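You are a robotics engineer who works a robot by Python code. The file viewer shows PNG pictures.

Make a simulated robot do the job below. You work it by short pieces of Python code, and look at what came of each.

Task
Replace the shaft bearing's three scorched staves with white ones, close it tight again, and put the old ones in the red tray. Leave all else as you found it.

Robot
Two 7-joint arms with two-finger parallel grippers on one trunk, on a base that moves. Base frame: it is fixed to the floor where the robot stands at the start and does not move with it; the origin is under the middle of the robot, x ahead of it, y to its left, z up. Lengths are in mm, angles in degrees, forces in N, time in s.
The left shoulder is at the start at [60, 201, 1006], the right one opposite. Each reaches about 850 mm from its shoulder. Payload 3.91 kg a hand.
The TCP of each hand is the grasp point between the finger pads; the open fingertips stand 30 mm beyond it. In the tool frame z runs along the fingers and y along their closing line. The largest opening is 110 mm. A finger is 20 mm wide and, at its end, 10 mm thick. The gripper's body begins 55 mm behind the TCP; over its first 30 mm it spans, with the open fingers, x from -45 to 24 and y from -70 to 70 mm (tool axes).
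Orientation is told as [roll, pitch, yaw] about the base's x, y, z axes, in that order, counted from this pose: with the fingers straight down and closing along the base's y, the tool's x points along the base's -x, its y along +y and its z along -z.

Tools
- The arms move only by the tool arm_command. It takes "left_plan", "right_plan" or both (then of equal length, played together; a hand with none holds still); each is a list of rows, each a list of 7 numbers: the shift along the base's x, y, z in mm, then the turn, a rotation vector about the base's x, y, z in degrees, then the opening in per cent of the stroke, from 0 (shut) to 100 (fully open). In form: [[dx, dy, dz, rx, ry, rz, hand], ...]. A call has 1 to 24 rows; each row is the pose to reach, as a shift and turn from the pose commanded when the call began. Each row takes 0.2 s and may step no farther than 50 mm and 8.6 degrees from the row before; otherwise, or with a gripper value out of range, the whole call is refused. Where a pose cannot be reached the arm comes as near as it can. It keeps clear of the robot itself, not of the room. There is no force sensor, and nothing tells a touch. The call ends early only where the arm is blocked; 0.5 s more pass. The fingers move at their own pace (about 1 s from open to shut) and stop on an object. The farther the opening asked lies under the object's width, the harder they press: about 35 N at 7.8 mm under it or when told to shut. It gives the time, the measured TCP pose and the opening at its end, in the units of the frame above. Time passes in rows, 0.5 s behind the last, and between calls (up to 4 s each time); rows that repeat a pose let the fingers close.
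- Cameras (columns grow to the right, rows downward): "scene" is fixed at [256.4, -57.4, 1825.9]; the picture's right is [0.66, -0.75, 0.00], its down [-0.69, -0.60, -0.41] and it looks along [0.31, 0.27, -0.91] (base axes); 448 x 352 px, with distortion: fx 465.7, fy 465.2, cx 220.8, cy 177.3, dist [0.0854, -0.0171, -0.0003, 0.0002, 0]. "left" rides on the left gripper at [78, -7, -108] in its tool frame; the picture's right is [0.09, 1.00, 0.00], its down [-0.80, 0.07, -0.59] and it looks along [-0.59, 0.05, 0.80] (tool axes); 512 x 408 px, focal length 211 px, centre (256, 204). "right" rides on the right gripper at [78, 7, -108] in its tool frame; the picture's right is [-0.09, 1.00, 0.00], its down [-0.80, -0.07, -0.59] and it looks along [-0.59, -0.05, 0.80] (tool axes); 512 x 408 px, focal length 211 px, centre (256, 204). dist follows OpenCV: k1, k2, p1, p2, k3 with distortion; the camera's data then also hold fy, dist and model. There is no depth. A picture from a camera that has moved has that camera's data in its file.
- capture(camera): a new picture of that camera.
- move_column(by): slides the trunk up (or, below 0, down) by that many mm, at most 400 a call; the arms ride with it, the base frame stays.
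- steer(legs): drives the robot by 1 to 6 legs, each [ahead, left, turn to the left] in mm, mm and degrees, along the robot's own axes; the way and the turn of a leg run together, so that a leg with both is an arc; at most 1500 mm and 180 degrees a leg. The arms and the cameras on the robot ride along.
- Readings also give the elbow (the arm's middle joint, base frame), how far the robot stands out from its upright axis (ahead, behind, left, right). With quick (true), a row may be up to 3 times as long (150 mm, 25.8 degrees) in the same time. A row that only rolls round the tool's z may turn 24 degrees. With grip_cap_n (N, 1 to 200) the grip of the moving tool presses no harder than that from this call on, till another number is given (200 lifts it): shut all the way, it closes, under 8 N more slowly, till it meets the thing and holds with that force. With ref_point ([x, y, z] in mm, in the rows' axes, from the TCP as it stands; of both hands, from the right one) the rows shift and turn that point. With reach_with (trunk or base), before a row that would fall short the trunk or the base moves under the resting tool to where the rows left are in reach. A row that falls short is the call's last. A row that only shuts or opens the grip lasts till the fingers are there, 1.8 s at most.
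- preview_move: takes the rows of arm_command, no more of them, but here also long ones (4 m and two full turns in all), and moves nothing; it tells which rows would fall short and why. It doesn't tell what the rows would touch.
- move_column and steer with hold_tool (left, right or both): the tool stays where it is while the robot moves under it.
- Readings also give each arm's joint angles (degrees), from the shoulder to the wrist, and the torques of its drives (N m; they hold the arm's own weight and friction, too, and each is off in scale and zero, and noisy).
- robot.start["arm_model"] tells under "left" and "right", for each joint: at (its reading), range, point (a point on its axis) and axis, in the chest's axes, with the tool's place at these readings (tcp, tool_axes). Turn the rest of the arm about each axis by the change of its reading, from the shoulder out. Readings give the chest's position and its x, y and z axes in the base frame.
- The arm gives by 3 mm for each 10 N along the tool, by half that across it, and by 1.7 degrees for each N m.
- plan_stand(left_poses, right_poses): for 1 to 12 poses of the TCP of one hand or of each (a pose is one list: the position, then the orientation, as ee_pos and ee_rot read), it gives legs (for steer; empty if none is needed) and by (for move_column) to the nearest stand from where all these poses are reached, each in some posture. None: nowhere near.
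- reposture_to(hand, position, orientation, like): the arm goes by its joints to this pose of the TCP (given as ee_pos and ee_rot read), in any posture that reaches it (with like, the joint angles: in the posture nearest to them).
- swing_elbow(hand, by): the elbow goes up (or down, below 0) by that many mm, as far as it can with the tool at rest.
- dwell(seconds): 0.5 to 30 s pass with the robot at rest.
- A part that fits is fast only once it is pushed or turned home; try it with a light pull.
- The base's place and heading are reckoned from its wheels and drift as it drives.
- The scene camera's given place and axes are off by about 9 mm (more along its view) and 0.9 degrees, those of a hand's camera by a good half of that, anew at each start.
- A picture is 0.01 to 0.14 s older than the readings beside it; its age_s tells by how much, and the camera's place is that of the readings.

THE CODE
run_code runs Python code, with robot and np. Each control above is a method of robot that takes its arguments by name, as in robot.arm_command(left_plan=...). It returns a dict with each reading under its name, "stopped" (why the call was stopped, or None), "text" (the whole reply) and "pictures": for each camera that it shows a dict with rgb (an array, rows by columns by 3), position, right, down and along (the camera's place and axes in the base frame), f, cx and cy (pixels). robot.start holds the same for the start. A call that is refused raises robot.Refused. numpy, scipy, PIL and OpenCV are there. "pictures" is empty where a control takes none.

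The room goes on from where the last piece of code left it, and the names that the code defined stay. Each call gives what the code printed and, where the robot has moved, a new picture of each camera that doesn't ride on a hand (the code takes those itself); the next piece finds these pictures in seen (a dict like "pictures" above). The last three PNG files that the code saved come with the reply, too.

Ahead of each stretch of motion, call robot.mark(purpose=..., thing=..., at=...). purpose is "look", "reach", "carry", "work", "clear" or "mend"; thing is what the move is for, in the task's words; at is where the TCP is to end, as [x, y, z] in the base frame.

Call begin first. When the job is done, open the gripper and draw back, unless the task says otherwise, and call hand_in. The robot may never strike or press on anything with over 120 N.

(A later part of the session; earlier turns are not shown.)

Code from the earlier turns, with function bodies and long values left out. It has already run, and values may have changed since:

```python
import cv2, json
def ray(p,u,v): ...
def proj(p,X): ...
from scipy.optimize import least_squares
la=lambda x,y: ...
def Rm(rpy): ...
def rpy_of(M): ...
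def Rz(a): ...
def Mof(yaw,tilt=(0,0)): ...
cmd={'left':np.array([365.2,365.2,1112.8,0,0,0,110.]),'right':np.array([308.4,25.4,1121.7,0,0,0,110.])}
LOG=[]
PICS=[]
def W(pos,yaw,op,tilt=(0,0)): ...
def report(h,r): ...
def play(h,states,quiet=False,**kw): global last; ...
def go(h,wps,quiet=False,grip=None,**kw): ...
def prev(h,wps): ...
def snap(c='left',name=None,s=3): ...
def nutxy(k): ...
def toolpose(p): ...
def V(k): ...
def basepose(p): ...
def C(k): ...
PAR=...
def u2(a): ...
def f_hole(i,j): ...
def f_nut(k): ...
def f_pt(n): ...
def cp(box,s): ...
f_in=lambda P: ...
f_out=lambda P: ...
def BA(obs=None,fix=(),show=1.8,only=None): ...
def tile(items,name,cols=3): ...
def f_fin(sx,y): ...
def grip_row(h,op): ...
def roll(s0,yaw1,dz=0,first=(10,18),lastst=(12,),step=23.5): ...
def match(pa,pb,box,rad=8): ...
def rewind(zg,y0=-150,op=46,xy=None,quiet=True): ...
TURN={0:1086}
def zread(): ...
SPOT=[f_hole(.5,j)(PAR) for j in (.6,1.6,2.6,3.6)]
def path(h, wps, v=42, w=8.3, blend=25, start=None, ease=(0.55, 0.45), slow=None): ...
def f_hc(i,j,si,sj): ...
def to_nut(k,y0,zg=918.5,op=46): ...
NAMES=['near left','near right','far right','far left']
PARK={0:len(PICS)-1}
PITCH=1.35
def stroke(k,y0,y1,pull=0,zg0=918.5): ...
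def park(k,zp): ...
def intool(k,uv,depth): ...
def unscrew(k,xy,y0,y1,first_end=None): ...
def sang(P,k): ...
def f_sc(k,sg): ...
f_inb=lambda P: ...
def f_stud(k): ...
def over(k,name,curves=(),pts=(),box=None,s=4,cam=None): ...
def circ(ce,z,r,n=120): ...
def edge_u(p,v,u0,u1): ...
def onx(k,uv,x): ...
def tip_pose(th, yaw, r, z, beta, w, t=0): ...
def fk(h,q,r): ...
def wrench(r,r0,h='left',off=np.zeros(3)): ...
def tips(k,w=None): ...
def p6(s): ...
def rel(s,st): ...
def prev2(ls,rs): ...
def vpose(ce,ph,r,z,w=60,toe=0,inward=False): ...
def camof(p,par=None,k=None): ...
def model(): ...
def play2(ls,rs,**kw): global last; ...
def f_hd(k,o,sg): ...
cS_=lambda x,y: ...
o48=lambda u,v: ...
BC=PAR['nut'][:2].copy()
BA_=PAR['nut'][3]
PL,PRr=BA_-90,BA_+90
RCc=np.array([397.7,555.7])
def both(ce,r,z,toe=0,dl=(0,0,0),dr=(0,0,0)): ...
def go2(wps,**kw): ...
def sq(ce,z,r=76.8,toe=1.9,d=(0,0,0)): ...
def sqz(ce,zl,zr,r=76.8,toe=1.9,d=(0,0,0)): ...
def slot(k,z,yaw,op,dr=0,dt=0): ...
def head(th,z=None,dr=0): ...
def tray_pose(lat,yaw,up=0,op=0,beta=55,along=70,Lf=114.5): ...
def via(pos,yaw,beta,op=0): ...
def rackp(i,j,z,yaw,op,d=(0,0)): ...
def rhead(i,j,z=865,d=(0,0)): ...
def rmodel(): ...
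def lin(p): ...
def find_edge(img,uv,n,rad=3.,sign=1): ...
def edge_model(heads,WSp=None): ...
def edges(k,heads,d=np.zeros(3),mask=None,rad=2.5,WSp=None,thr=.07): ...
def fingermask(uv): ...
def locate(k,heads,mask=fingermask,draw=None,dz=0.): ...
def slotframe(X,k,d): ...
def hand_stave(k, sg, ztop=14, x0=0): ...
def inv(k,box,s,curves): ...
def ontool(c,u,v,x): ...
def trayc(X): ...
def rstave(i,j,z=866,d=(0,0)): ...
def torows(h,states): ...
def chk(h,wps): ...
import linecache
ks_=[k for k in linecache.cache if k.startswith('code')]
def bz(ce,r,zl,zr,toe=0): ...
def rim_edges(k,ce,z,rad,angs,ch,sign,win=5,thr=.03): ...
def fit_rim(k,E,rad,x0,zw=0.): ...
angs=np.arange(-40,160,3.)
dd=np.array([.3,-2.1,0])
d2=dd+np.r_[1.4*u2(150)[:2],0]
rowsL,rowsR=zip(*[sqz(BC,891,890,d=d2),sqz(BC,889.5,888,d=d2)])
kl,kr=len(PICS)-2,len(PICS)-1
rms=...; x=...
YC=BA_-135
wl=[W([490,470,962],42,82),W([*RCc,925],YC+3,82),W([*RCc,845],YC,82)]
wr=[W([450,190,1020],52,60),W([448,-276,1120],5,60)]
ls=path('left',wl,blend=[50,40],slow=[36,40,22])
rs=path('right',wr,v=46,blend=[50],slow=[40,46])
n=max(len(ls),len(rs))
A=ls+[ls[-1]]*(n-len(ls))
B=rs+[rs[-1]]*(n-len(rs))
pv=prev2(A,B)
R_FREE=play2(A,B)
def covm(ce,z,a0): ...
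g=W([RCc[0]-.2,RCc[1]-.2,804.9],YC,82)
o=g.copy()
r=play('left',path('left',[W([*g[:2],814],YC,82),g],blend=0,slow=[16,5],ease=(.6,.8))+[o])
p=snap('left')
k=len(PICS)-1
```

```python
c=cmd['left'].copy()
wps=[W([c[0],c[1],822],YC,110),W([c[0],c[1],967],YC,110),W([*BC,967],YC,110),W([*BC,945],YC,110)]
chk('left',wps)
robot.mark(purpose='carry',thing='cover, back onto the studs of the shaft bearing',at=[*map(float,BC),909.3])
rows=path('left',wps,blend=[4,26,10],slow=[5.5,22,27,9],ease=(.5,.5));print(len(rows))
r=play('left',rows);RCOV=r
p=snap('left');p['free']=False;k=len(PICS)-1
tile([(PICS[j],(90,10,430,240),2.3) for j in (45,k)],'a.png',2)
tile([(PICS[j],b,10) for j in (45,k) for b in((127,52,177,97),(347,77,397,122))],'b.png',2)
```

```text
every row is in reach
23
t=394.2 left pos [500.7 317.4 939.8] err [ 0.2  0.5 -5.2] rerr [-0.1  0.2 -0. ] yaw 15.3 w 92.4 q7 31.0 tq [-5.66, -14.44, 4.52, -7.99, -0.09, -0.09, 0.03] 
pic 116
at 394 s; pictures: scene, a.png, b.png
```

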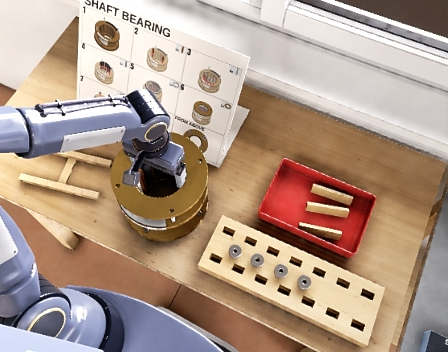

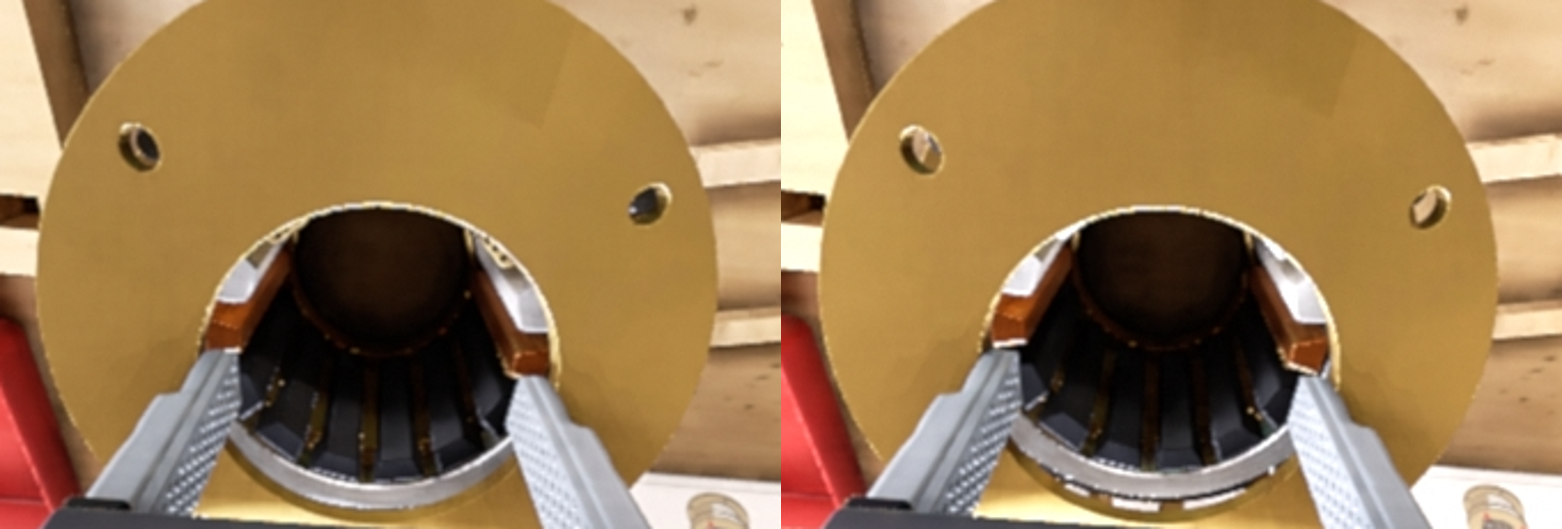

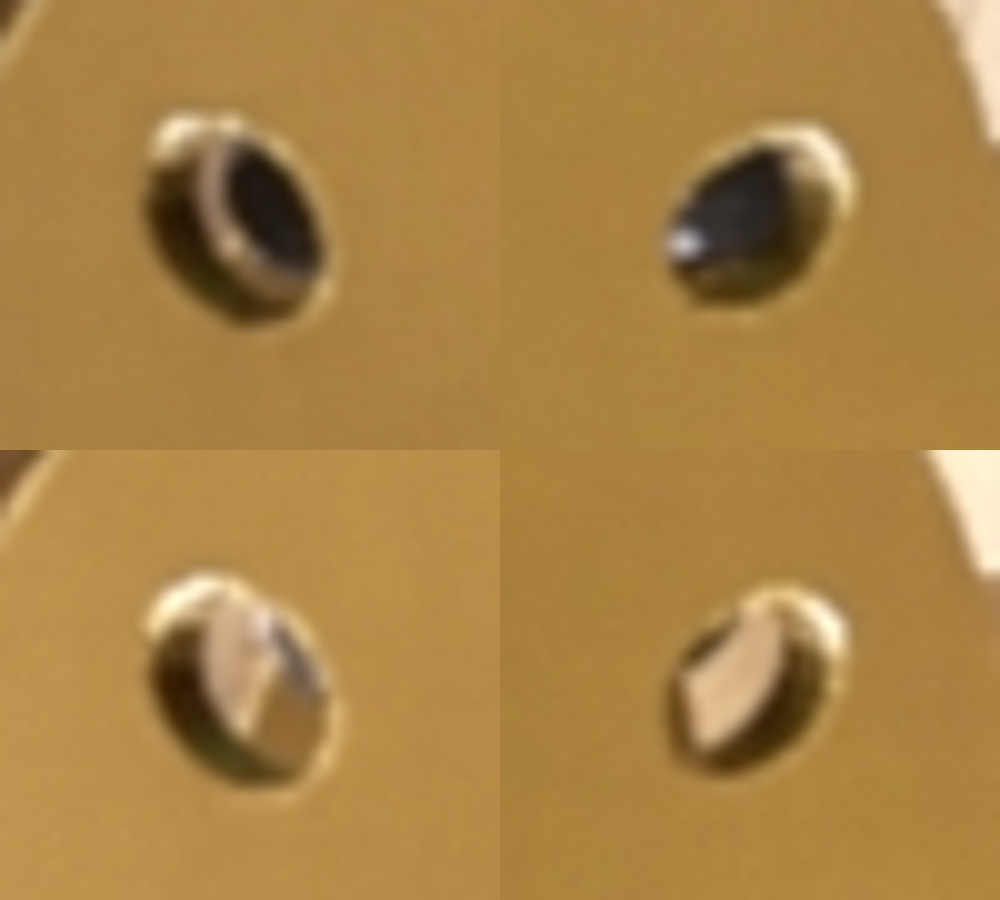

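```python
def orth(k,ce,z,half=60,res=.2):
    c=C(k);g=np.arange(-half,half,res);X,Y=np.meshgrid(g,g)
    P=np.stack([ce[0]+X.ravel(),ce[1]+Y.ravel(),np.full(X.size,z)],1);uv=proj(c,P)-.5
    return cv2.remap(c['rgb'],uv[:,0].reshape(X.shape).astype('f4'),uv[:,1].reshape(X.shape).astype('f4'),cv2.INTER_CUBIC)
def shift(a,b,m=18,res=.2):
    ga,gb=[cv2.cvtColor(i,cv2.COLOR_RGB2GRAY).astype('f4') for i in(a,b)]
    R=cv2.matchTemplate(gb,ga[m:-m,m:-m],cv2.TM_CCOEFF_NORMED);_,v,_,l=cv2.minMaxLoc(R);return np.array([(l[0]-m)*res,(l[1]-m)*res,round(v,2)])
ims=[]
for a in (BA_-45,BA_+135):
    ce_=BC+56*u2(a)[:2];A_,B_=orth(45,ce_,877.3,14),orth(116,ce_,877.3,14);print('copper',a,shift(A_,B_));ims+=[A_,B_]
for i in (0,1):
    ce_=f_nut(i)(PAR)[:2];z45=C(45)['t'][2]-24.3;z116=C(116)['t'][2]-24.6
    A_,B_=orth(45,ce_,z45,14),orth(116,ce_,z116,14)
    for im in (A_,B_): cv2.circle(im,(70,70),25,(0,0,255),1)
    ims+=[A_,B_]
    for j,z in((45,z45),(116,z116)):
        im=orth(j,ce_,z,14).astype(float);bg=np.median(im[:20].reshape(-1,3),0);mk=(np.abs(im-bg).sum(2)>28).astype('u1')
        mk=cv2.morphologyEx(mk,cv2.MORPH_CLOSE,np.ones((9,9)));nl,lb=cv2.connectedComponents(mk);mk=(lb==lb[70,70]).astype('u1')
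        (x_,y_),rr=cv2.minEnclosingCircle(cv2.findNonZero(mk));print('hole',i,j,round((x_-70)*.2,2),round((y_-70)*.2,2),round(rr*.2,2))
print(C(45)['t'],C(116)['t'])
tile([(i,(0,0,140,140),2.6) for i in ims],'a.png',4)
over(116,'b.png',model(),box=(130,50,400,240),s=5);
```

```text
copper 105.32464070098266 [-1.4  1.6  0.8]
copper 285.3246407009826 [-1.8  0.2  0.9]
hole 0 45 0.8 0.2 5.73
hole 0 116 0.61 1.41 5.89
hole 1 45 0.64 -0.04 5.71
hole 1 116 0.3 0.25 5.99
[502.  317.3 934. ] [501.1 317.5 940.3]
at 394 s; pictures: a.png, b.png
```

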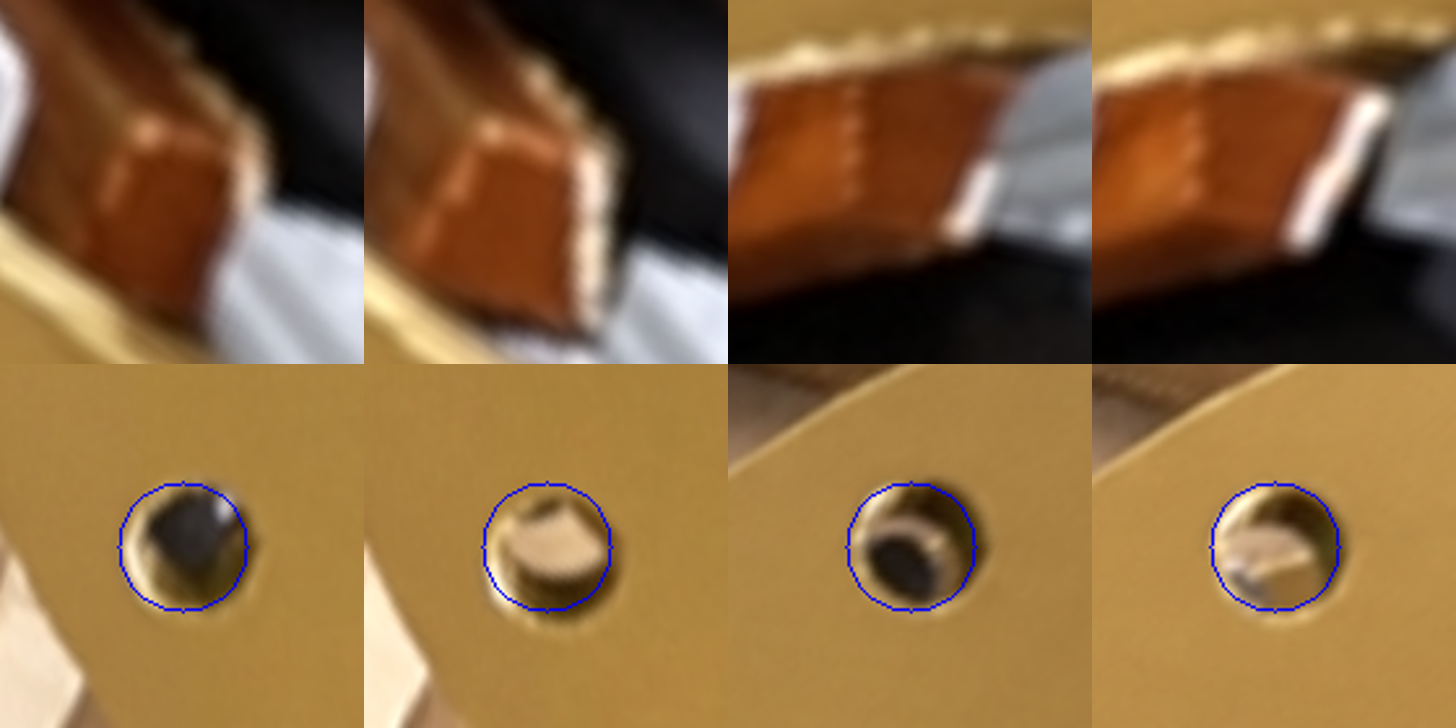

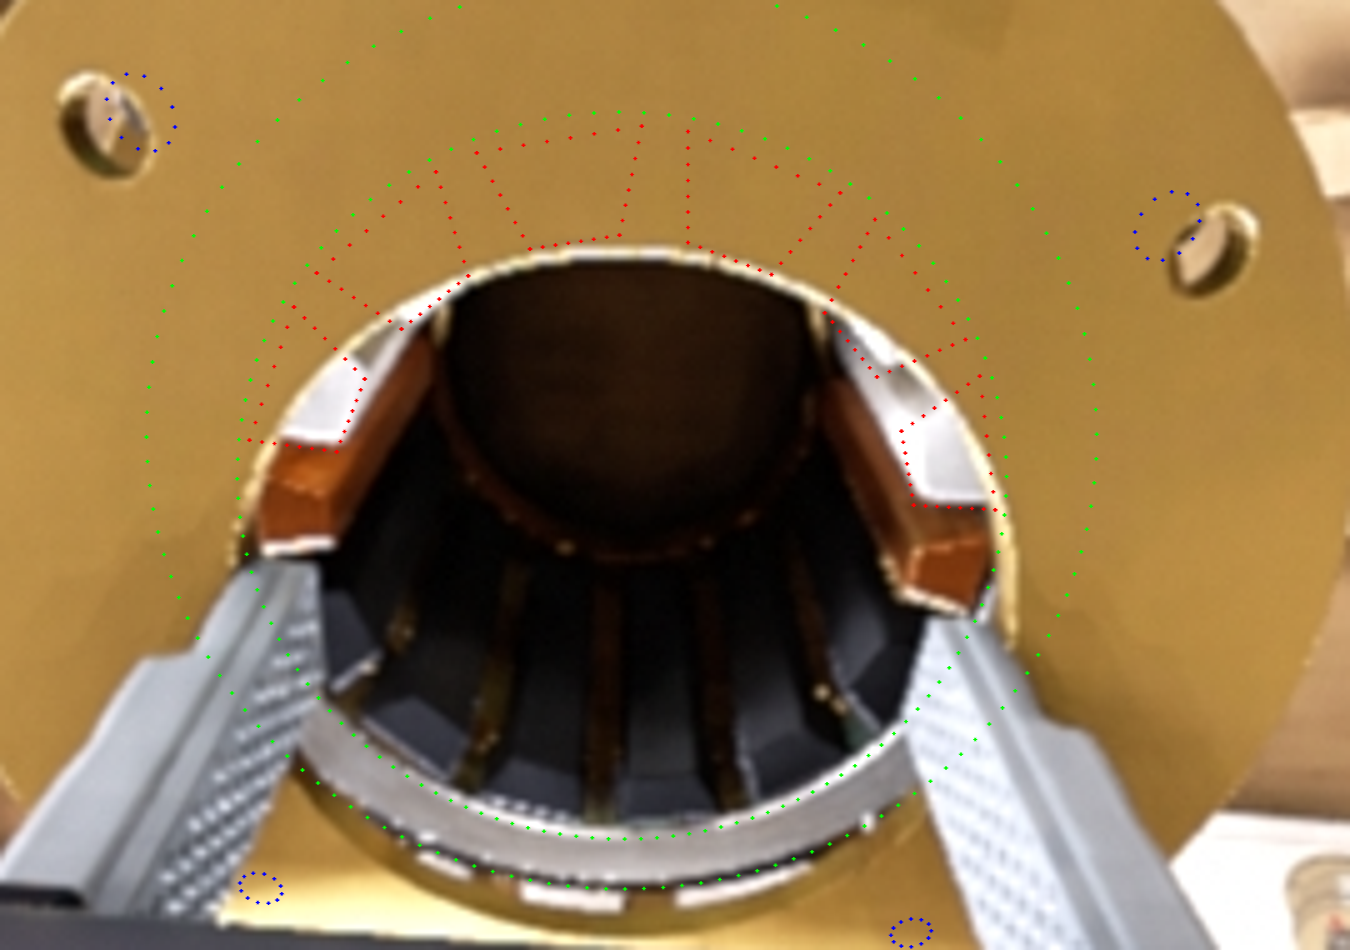

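```python
ce=BC+[-1.2,-.7]
r=go('left',[W([*ce,942.5],YC,110),W([*ce,933],YC,110)],blend=0,slow=[1.5,3],ease=(.9,.8))
p=snap('left');p['free']=False;k=len(PICS)-1
F=wrench(r,RCOV);print(F)
ims=[(PICS[k],(90,10,430,240),2.3)]
if r['left_ee_pos'][2]-933<-3 and F[2]>-6:
    r=go('left',[W([*ce,907.5],YC,110)],slow=[5],ease=(.7,.6))
    p=snap('left');p['free']=False;k=len(PICS)-1;print(wrench(r,RCOV))
    ims+=[(PICS[k],(90,10,430,240),2.3),(PICS[43],(90,10,430,240),2.3)]
tile(ims,'a.png',2)
```

```text
t=397.9 left pos [500.  315.6 927.3] err [ 0.7 -0.6 -5.7] rerr [-0.1  0.2 -0. ] yaw 15.3 w 92.4 q7 31.6 tq [-6.44, -14.7, 4.62, -8.01, 0.0, 0.07, 0.04] 
pic 117
[-1.  -0.3  1.7]
t=399.6 left pos [499.  317.4 909.3] err [-0.3  1.2  1.8] rerr [-0.1  0.2 -0. ] yaw 15.3 w 92.4 q7 32.4 tq [-3.71, -9.58, 2.8, -3.91, 0.11, -0.55, -0.07] 
pic 118
[  1.1  -1.5 -18.2]
at 400 s; pictures: scene, a.png
```

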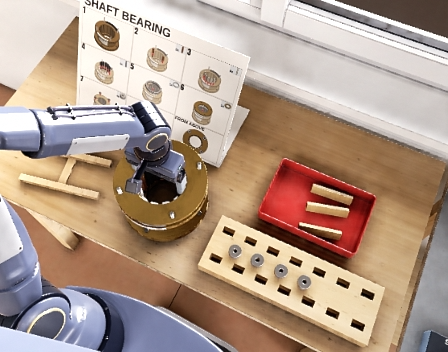

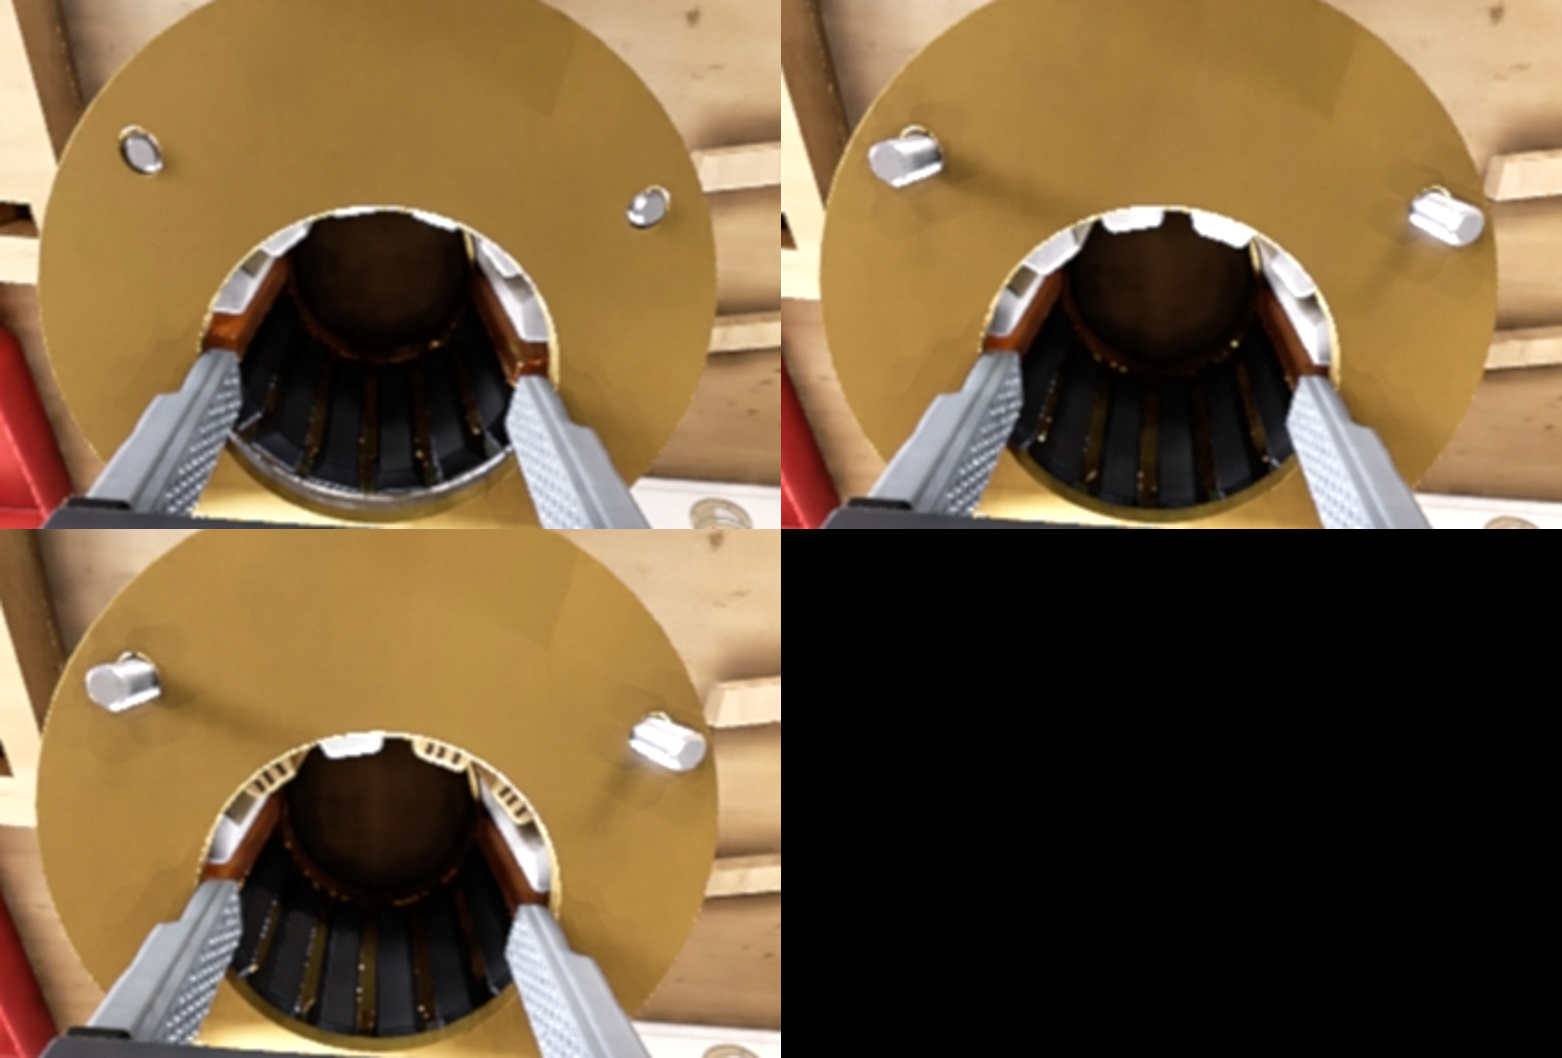

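```python
np.set_printoptions(linewidth=200)
for i,(h,c_,r_) in enumerate(LOG[:54]):
    print(i,round(r_['t']),c_[[0,1,2,3,6]],np.array(r_[h+'_ee_pos'])-c_[:3],r_[h+'_gripper_width'],r_[h+'_joint angles'][6],r_[h+'_joint torques'][6])
print(PITCH,TURN,PARK,SPOT,NAMES)
```

```text
0 3 [ 414.8  363.  1005.   -80.    70. ] [-0.7  0.1 -0.2] 74.9 -87.1 0.07
1 7 [ 422.8  360.   950.  -155.    52. ] [-1.5 -1.   1. ] 52.0 -158.7 0.04
2 8 [ 419.9  361.6  917.  -155.    52. ] [-0.9 -1.2  1.9] 52.0 -158.3 0.01
3 12 [419.9 361.6 917.  170.    0. ] [0.2 0.6 2.7] 26.9 139.2 0.09
4 13 [419.9 361.6 924.  170.    0. ] [ 0.2  0.6 -4.3] 26.9 139.6 -0.01
5 14 [419.9 361.6 922.5 218.    0. ] [ 0.2  0.3 -2.6] 26.9 168.9 -0.01
6 18 [ 419.9  361.6  919.  -150.    46. ] [-1.   0.   1.4] 45.9 -155.6 0.05
7 22 [419.9 361.6 925.5  40.    0. ] [-0.4 -0.1 -3.9] 26.7 22.6 0.05
8 24 [419.9 361.6 926.  205.    0. ] [-1.1  0.2 -5.3] 26.7 159.6 0.05
9 29 [ 419.9  361.6  920.5 -150.     0. ] [-1.9 -1.   1.1] 26.7 -155.4 0.02
10 31 [419.9 361.6 927.   45.    0. ] [ 1.2  1.4 -4.8] 26.7 27.9 0.07
11 33 [419.9 361.6 927.5 208.    0. ] [ 0.6 -0.7 -4.8] 26.7 161.8 0.04
12 39 [ 420.2  361.8  921.5 -150.     0. ] [ 0.6 -0.8  1.6] 26.7 -155.8 0.01
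13 42 [420.2 361.8 928.  190.    0. ] [-0.6 -0.8 -4.3] 26.7 148.5 0.02
14 47 [ 420.2  361.8  922.5 -150.     0. ] [-2.6 -1.6  1.8] 29.0 -156.0 0.0
15 51 [420.2 361.8 929.  190.    0. ] [ 0.1 -0.2  1.8] 29.0 150.0 0.02
16 58 [503.6 100.9 830.7  15.4   0. ] [ 0.  -0.8  0.6] 29.0 32.2 -0.04
17 59 [503.6 100.9 830.7  15.4  46. ] [-0.7 -0.1 -1. ] 45.6 32.2 0.01
18 62 [478.2 171.2 964.4 -74.   46. ] [-0.1 -0.6 -0.1] 45.6 -54.4 0.05
19 64 [ 454.1  238.2  918.5 -160.    46. ] [-0.5  0.2  0.2] 45.6 -142.7 0.05
20 69 [454.1 238.2 920.  188.    0. ] [1.6 0.5 2.1] 28.9 161.5 0.06
21 74 [ 454.1  238.2  919.8 -185.     0. ] [-1.1 -0.3  0.5] 28.6 -165.5 0.06
22 78 [454.1 238.2 921.2 192.    0. ] [-0.8 -0.3  0.3] 28.6 162.3 0.04
23 84 [ 454.1  238.2  921.2 -185.     0. ] [-0.7 -0.1  0.6] 26.6 -166.0 0.0
24 88 [454.1 238.2 922.6 192.    0. ] [-0.7 -0.5  1.4] 26.6 161.7 0.05
25 93 [ 454.1  238.2  922.6 -185.     0. ] [ 0.4 -1.2  0.6] 28.7 -166.2 0.07
26 97 [454.1 238.2 929.  192.    0. ] [ 0.2 -0.1  0.6] 28.7 161.8 0.07
27 100 [491.3 127.9 956.6  90.4   0. ] [-0.9 -1.2  1.6] 28.7 91.5 -0.02
28 104 [518.2  48.2 829.5  15.4   0. ] [-0.3  0.2  1.9] 28.7 33.4 0.06
29 104 [518.2  48.2 829.5  15.4  46. ] [-1.3 -1.   0. ] 45.2 33.1 -0.02
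30 107 [547.  157.2 965.  -73.9  46. ] [-1.   0.1 -0.4] 45.2 -58.1 0.07
31 110 [ 577.4  271.9  918.5 -168.    46. ] [0.9 0.6 0.2] 45.2 -159.5 0.0
32 115 [578.6 271.3 919.9 197.    0. ] [0.9 0.7 0.1] 28.9 168.5 0.06
33 120 [ 578.6  271.3  919.9 -175.     0. ] [-0.9  0.6  0.4] 28.2 -165.8 0.07
34 124 [578.6 271.3 921.3 197.    0. ] [1.6 0.4 0.1] 27.3 168.8 0.03
35 130 [ 578.6  271.3  921.3 -175.     0. ] [1.2 0.2 0.4] 28.1 -165.5 0.03
36 134 [578.6 271.3 922.7 197.    0. ] [ 0.1 -0.2  0.2] 26.6 168.9 0.06
37 139 [ 578.6  271.3  922.7 -175.     0. ] [-0.9  0.1  1.1] 28.5 -165.1 0.02
38 143 [578.6 271.3 929.1 197.    0. ] [ 0.2 -1.4  0.7] 28.3 169.8 0.0
39 147 [552.7 115.7 958.   93.6   0. ] [ 0.3 -0.9  2.4] 28.3 93.8 0.05
40 150 [532.7  -4.6 830.5  15.4   0. ] [ 0.1 -0.7  1.5] 28.3 37.2 -0.02
41 151 [532.7  -4.6 830.5  15.4  46. ] [ 0.1 -1.6  0.3] 46.0 37.3 -0.01
42 157 [ 544.2  395.8  918.5 -150.    46. ] [-1.7  2.1 -0.5] 46.0 -158.1 0.05
43 162 [544.5 395.5 919.9 212.    0. ] [-1.7 -0.6 -0.4] 27.0 168.4 0.06
44 167 [ 544.5  395.5  919.9 -160.     0. ] [0.1 0.3 0.1] 28.7 -167.3 0.01
45 171 [544.5 395.5 921.3 212.    0. ] [-0.8 -0.2  0.3] 28.4 168.1 0.03
46 176 [ 544.5  395.5  921.3 -160.     0. ] [-0.4  0.2  1.4] 29.1 -167.4 0.06
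47 180 [544.5 395.5 922.6 212.    0. ] [-0.9 -0.1  1.1] 29.1 168.5 0.04
48 185 [ 544.5  395.5  922.6 -160.     0. ] [-0.5  0.2  1.5] 27.9 -167.5 0.02
49 189 [544.5 395.5 929.  212.    0. ] [0.2 0.  0.7] 26.8 168.9 0.04
50 193 [546.  157.7 960.9 101.3   0. ] [-0.9  0.1  0.4] 26.8 95.7 -0.02
51 197 [547.3 -57.4 831.   15.4   0. ] [-0.6 -0.9  2.1] 26.8 39.5 0.04
52 198 [547.3 -57.4 831.   15.4  46. ] [-0.9  0.4  0.4] 45.8 39.5 -0.01
53 202 [477.8 394.9 935.   15.3  64. ] [-0.6  0.6 -1.2] 64.0 -8.3 0.05
1.35 {0: 1766, 1: 1479, 2: np.float64(1481.0), 3: np.float64(1478.0)} {0: 16, 1: 22, 2: 29, 3: 35} [array([503.6, 100.9, 796.7]), array([518.2,  48.2, 796.7]), array([532.7,  -4.6, 796.7]), array([547.3, -57.4, 796.7])] ['near left', 'near right', 'far right', 'far left']
at 400 s; pictures: none, as the robot has not moved
```

```python
def nut_fit(k,ce,z,rad=14.3,skip=None,win=(4,2),ch='sat',thr=.015,angs=np.arange(0,360,7.5)):
    c=C(k);x=np.r_[ce[:2],rad]
    for w_ in win:
        E=rim_edges(k,x[:2],z,x[2],angs,ch,1,w_,thr)
        if skip is not None: E=[e for e in E if not skip(e[1])]
        a=np.array([e[0] for e in E]);U=np.array([e[1] for e in E]);N=np.array([e[2] for e in E])
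        f=lambda x:((U-proj(c,np.r_[x[:2],z]+x[2]*np.array([u2(t) for t in a])))*N).sum(1)
        s=least_squares(f,x,loss='soft_l1',f_scale=.3);x=s.x
    return x,round(float(np.sqrt(np.mean(s.fun**2))),2),len(E)
SP=[np.array(s[:2])+[1.4,.2] for s in SPOT];ims=[]
for k,i in ((86,1),(86,0),(95,1),(95,2),(95,3),(73,3),(109,0),(111,0),(113,0)):
    uv=proj(C(k),[np.r_[SP[i],810.5]])[0]
    if not(20<uv[0]<490 and 15<uv[1]<215): print(k,i,'out',uv);continue
    x,rms,n=nut_fit(k,SP[i],810.5);print(k,i,x,x[:2]-SP[i],rms,n)
    b=(int(uv[0])-28,int(uv[1])-28,int(uv[0])+28,int(uv[1])+28)
    ims.append(over(k,None,[(circ(x[:2],810.5,x[2],24),(255,0,0))],box=b,s=7))
tile([(i,(0,0,392,392),1) for i in ims],'a.png',3)
NUT=[f_nut(i)(PAR) for i in range(4)];print(NUT)
base=[W([*BC,965],20,46),W([*SP[0],925],100,46),W([*SP[0],831],105.6,46),W([*SP[0],930],110,0),W([*NUT[0][:2],962],190,0),W([*NUT[0][:2],924],190,0)]
for y in (200,-160):
    prev('left',base[:2]+base[2:4]+[W([*NUT[0][:2],962],y if y>0 else 190,0),W([*NUT[0][:2],924],y if y>0 else 190,0)]+([] if y>0 else [W([*NUT[0][:2],924],q,0) for q in (100,0,-100,y)]))
```

```text
86 1 [519.8  48.2  14.9] [ 0.2 -0.1] 0.6 48
86 0 out [216.9 -56.2]
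95 1 [518.8  47.6  15.2] [-0.8 -0.8] 0.37 48
95 2 [533.7  -5.6  14.6] [-0.4 -1.2] 0.53 48
95 3 out [222. -77.]
73 3 [551.1 -56.2  11.9] [2.4 1.1] 0.77 30
109 0 [501.7 100.8  14.4] [-3.3 -0.3] 0.92 46
111 0 [502.7 101.6  14. ] [-2.3  0.4] 0.71 40
113 0 [502.5 101.1  14.5] [-2.4 -0.1] 0.95 47
[array([421.5, 361.9, 898.3]), array([455.5, 237.9, 898.3]), array([579.5, 271.9, 898.3]), array([545.5, 395.9, 898.3])]
every row is in reach
every row is in reach
at 402 s; pictures: scene, a.png
```

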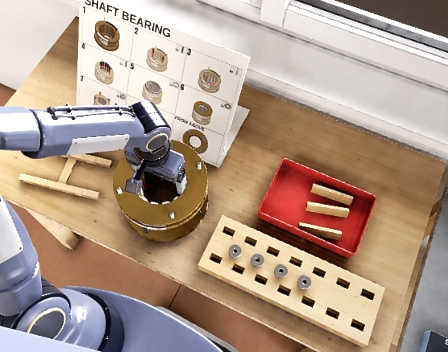

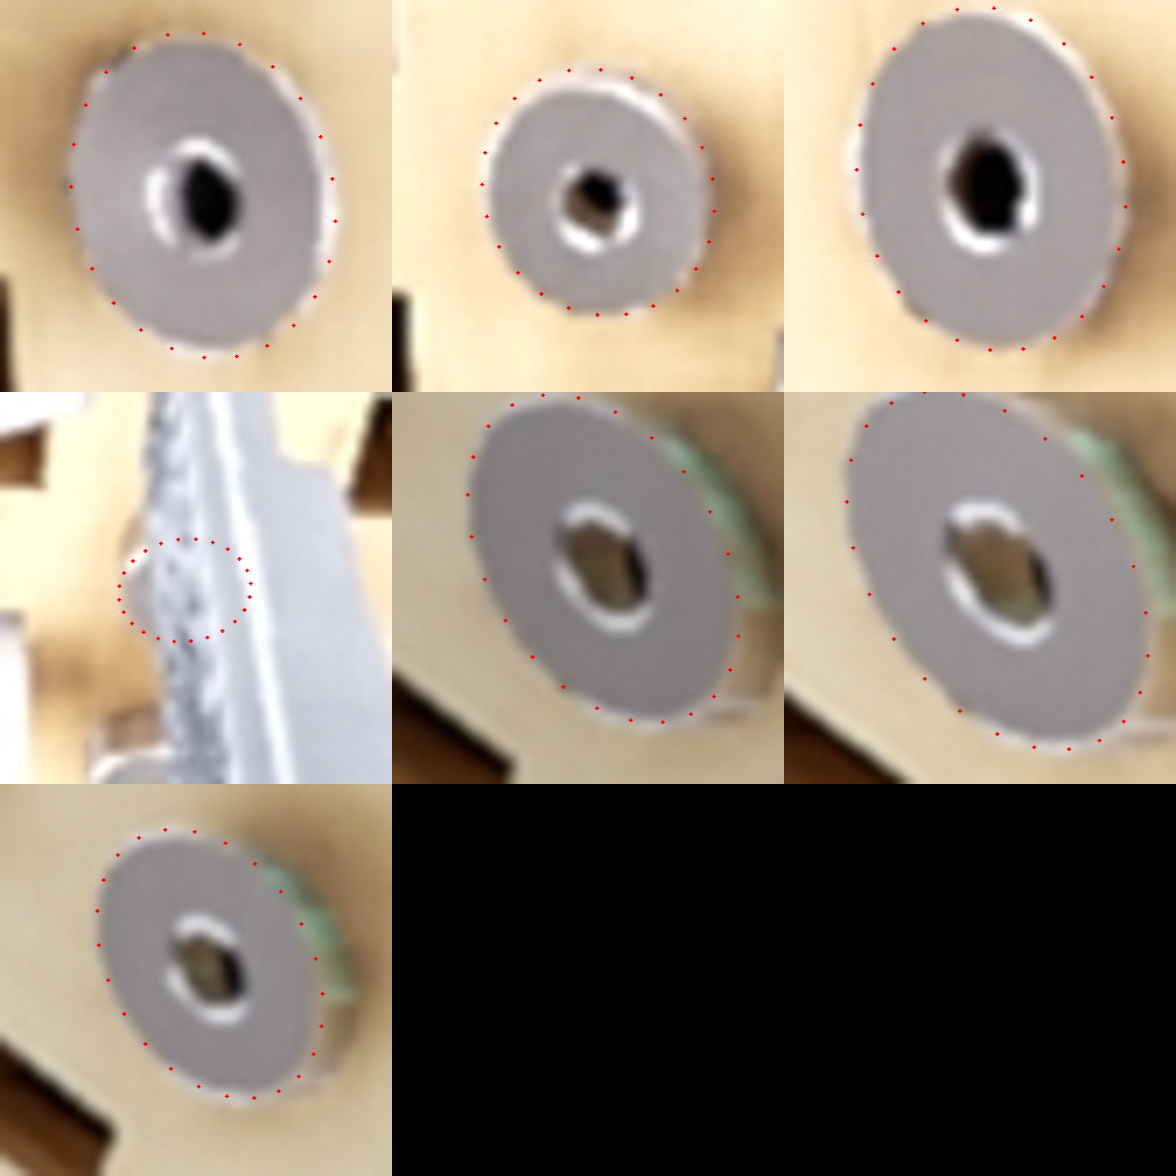

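```python
c=cmd['left'].copy()
robot.mark(purpose='clear',thing='cover of the shaft bearing',at=[float(c[0]),float(c[1]),950.])
play('left',[W([c[0],c[1],909.3],YC,78)])
yg=105.6;g0=SP[0]+[-.8,-.3]
robot.mark(purpose='reach',thing='near left nut, on the rack',at=[*map(float,g0),831.])
r=go('left',[W([c[0],c[1],962],YC+8,60),W([g0[0],g0[1]+8,955],yg-14,46),W([*g0,850],yg,46)],blend=[22,45],slow=[26,42,28],w=8.5)
p=snap('left');k=len(PICS)-1
def fm2(uv): return False
x,rms,n=nut_fit(k,g0,810.5);cc=C(k);print(x,rms,n,'nut - tcp',x[:2]-cc['t'][:2])
over(k,'a.png',[(circ(x[:2],810.5,x[2],24),(255,0,0))],[(np.r_[cc['t'][:2],810.5],(0,0,255))],box=(200,120,310,230),s=8);
```

```text
t=402.8 left pos [498.6 317.2 909.8] err [-0.7  1.   0.5] rerr [-0.1  0.2 -0. ] yaw 15.3 w 77.9 q7 32.4 tq [-4.65, -10.28, 3.13, -4.33, 0.06, 0.1, 0.02] 
t=406.3 left pos [504.8  99.5 852. ] err [ 0.6 -1.3  2. ] rerr [-0.2  0.2 -0. ] yaw 105.6 w 46.1 q7 145.4 tq [-4.28, -11.75, 1.92, -4.39, 0.06, 0.04, 0.04] 
pic 119
[502.6  99.8  14.5] 0.62 48 nut - tcp [-1.8 -0.4]
at 406 s; pictures: scene, a.png
```

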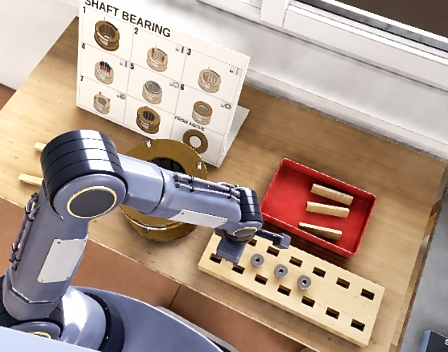

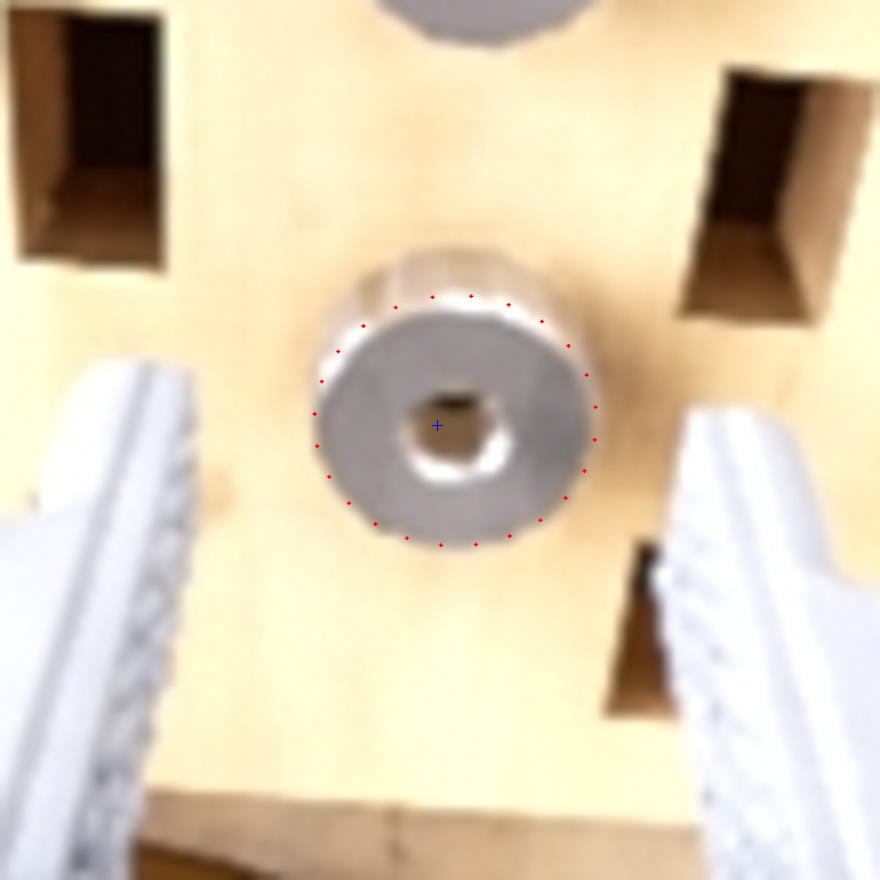

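```python
g=cmd['left'].copy();g[:2]+=[-1.8,0];g[2]=830.3;g0=g.copy();g0[6]=0
Y0=195
wps=[W([*g[:2],925],yg+6,0),W([478,220,972],155,0),W([*NUT[0][:2],972],Y0-3,0),W([*NUT[0][:2],958],Y0,0)]
chk('left',[g]+wps+[W([*NUT[0][:2],922],Y0,0)])
r=play('left',path('left',[g],slow=[10])+[g0]);p=snap('left');p['free']=False;kg=len(PICS)-1
assert 25<r['left_gripper_width']<30.5
robot.mark(purpose='carry',thing='near left nut, onto its stud',at=[*map(float,NUT[0][:2]),924.5])
r=go('left',wps,blend=[25,60,10],slow=[30,42,42,10],w=8.5);RH=r
p=snap('left');k=len(PICS)-1
def studm(i): return [(circ(NUT[i],885.2,4,12),(0,0,255)),(circ(NUT[i],903.9,4,12),(0,255,0))]
over(k,'a.png',covm(BC,885.2,BA_)+sum([studm(i) for i in range(4)],[]),box=(100,0,420,240),s=4.5)
tile([(PICS[j],(215,130,295,215),7) for j in (15,kg,k)],'b.png',3)
```

```text
every row is in reach
t=408.2 left pos [501.9  98.9 829.9] err [-0.5 -1.9 -0.4] rerr [0.1 0.3 0. ] yaw 105.6 w 28.7 q7 145.6 tq [-4.38, -12.5, 1.88, -3.74, 0.01, -0.17, 0.02] 
pic 120
t=411.6 left pos [421.1 360.5 957.6] err [-0.4 -1.4 -0.4] rerr [0.1 0.1 0.4] yaw 195.0 w 28.7 q7 171.4 tq [-3.33, -1.82, 0.0, -4.95, 0.0, -0.1, 0.06] 
pic 121
at 412 s; pictures: scene, a.png, b.png
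```

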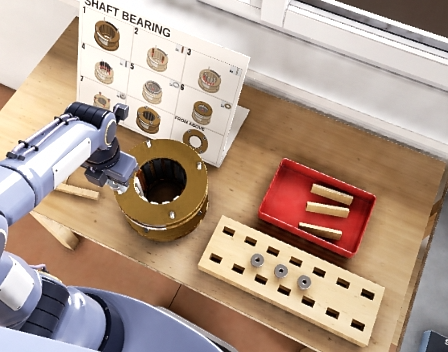

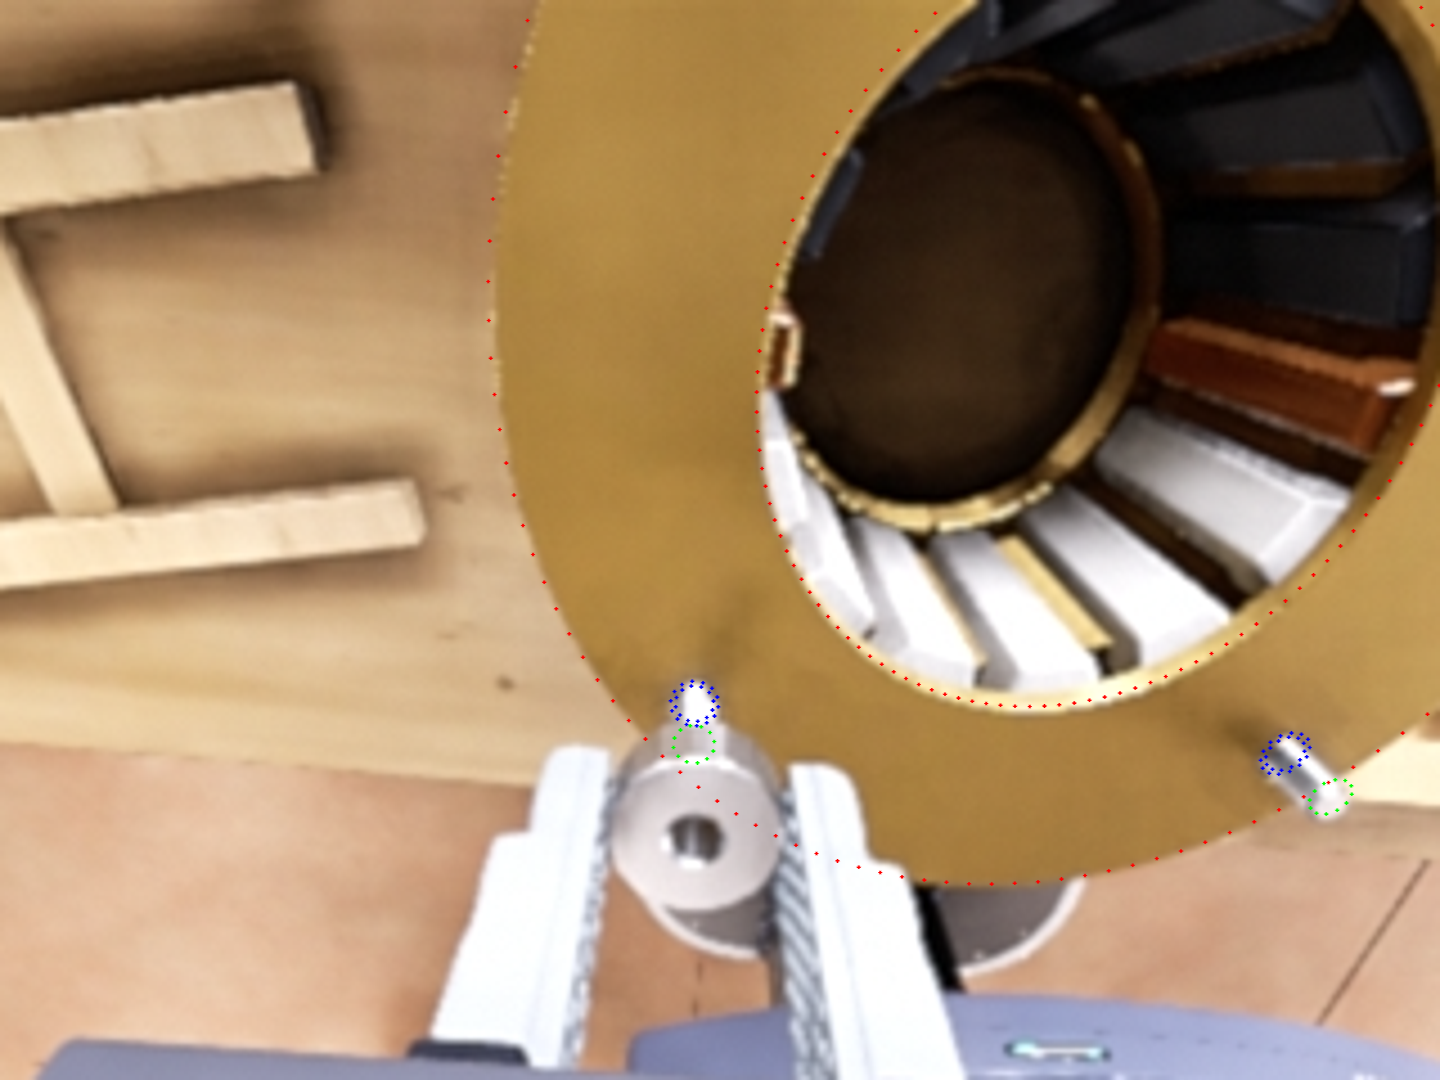

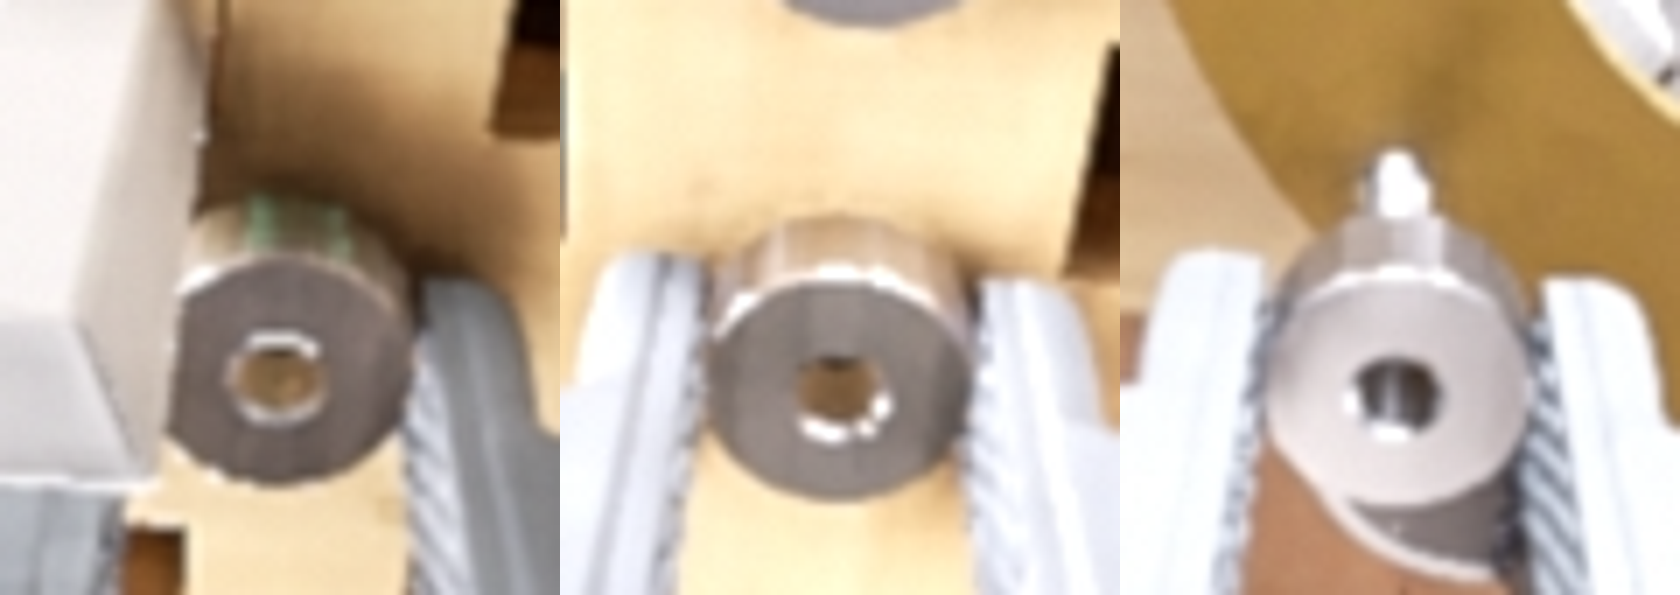

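```python
def tool_xy(k,uv,zt):
    c=C(k);o,d=ray(c,*uv);o=c['M'].T@(o-c['t']);d=c['M'].T@d
    return o+d*(zt-o[2])/d[2]
print(tool_xy(120,(254.7,186.4),19.4),tool_xy(120,(255,185.5),20.2))
c=C(121);print(c['t']-NUT[0],c['t']-cmd['left'][:3])
x,rms,n=nut_fit(120,C(120)['t'][:2],810.5,skip=lambda uv:abs(uv[0]-255)>14.5,win=(3,1.5));print(x,rms,n,np.r_[x[:2]-C(120)['t'][:2],0]@C(120)['M'])
def cover_fit(k,ce=None):
    c=C(k);x=np.r_[BC if ce is None else ce,885.2]
    for w_ in (3,1.8):
        E1=[e for e in rim_edges(k,x[:2],885.2,104.2,np.arange(0,360,3.),'b',-1,w_,.02) if not(e[1][1]>155 and 195<e[1][0]<315)]
        a=np.array([e[0] for e in E1]);U=np.array([e[1] for e in E1]);N=np.array([e[2] for e in E1])
        f=lambda q:((U-proj(c,np.r_[q[:2],885.2]+104.2*np.array([u2(t) for t in a])))*N).sum(1)
        s=least_squares(f,x[:2],loss='soft_l1',f_scale=.3);x=s.x
    return x-BC,round(float(np.sqrt(np.mean(s.fun**2))),2),len(E1)
print(cover_fit(121))
ims=[]
for i in (0,1):
    im=orth(121,NUT[i][:2],885.2,14);cv2.circle(im,(70,70),20,(0,0,255),1);cv2.circle(im,(70,70),27,(255,0,0),1);ims.append(im)
im=orth(121,NUT[1][:2],903.9,14);cv2.circle(im,(70,70),20,(0,255,0),1);ims.append(im)
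tile([(i,(0,0,140,140),4) for i in ims],'a.png',3)
```

```text
[ 0.5  0.1 19.4] [ 0.8  0.2 20.2]
[-0.1 -0.7 59.6] [-0.1 -0.7 -0.1]
[502.   99.   14.6] 0.2 25 [ 0.9  0.3 -0. ]
(array([-0.3, -0.8]), 0.91, 56)
at 412 s; pictures: a.png
```

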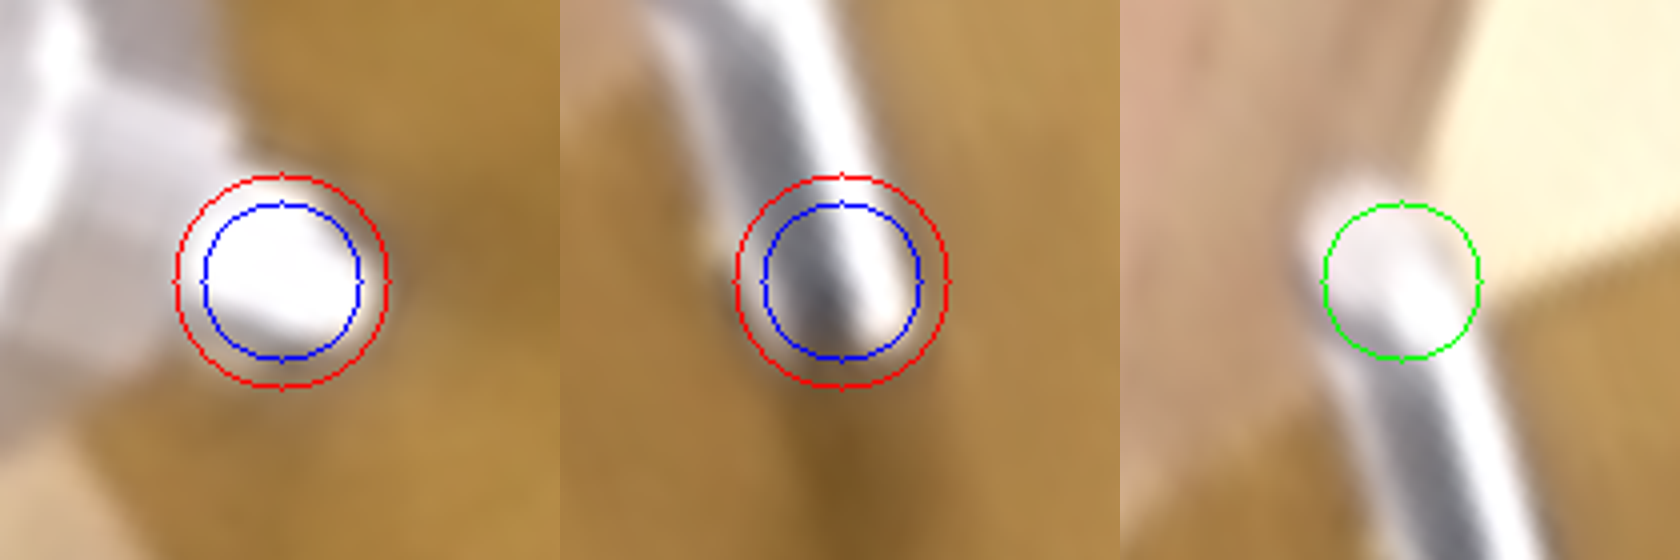

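```python
xy=NUT[0][:2]+[-.4,.3]
r=go('left',[W([*xy,941],Y0-1,0),W([*xy,932],Y0-3,0)],blend=0,slow=[9,3],ease=(.7,.9))
p=snap('left');p['free']=False;ks2=[len(PICS)-1]
F=wrench(r,RH);print(F)
if r['left_ee_pos'][2]-932<2:
    r=go('left',[W([*xy,921.5],Y0-5,0)],slow=[3.5],ease=(.8,.7))
    p=snap('left');p['free']=False;ks2.append(len(PICS)-1);print(wrench(r,RH))
tile([(PICS[j],(215,130,295,215),7) for j in ks2],'b.png',3)
```

```text
t=413.1 left pos [420.2 360.1 934.1] err [-0.9 -2.1  2.1] rerr [-0.1  0.2  0.3] yaw 192.0 w 28.7 q7 158.1 tq [-3.17, -2.98, -0.11, -5.07, 0.27, -0.01, -0.02] 
pic 122
[ 0.  -1.1  0.8]
at 413 s; pictures: scene, b.png
```

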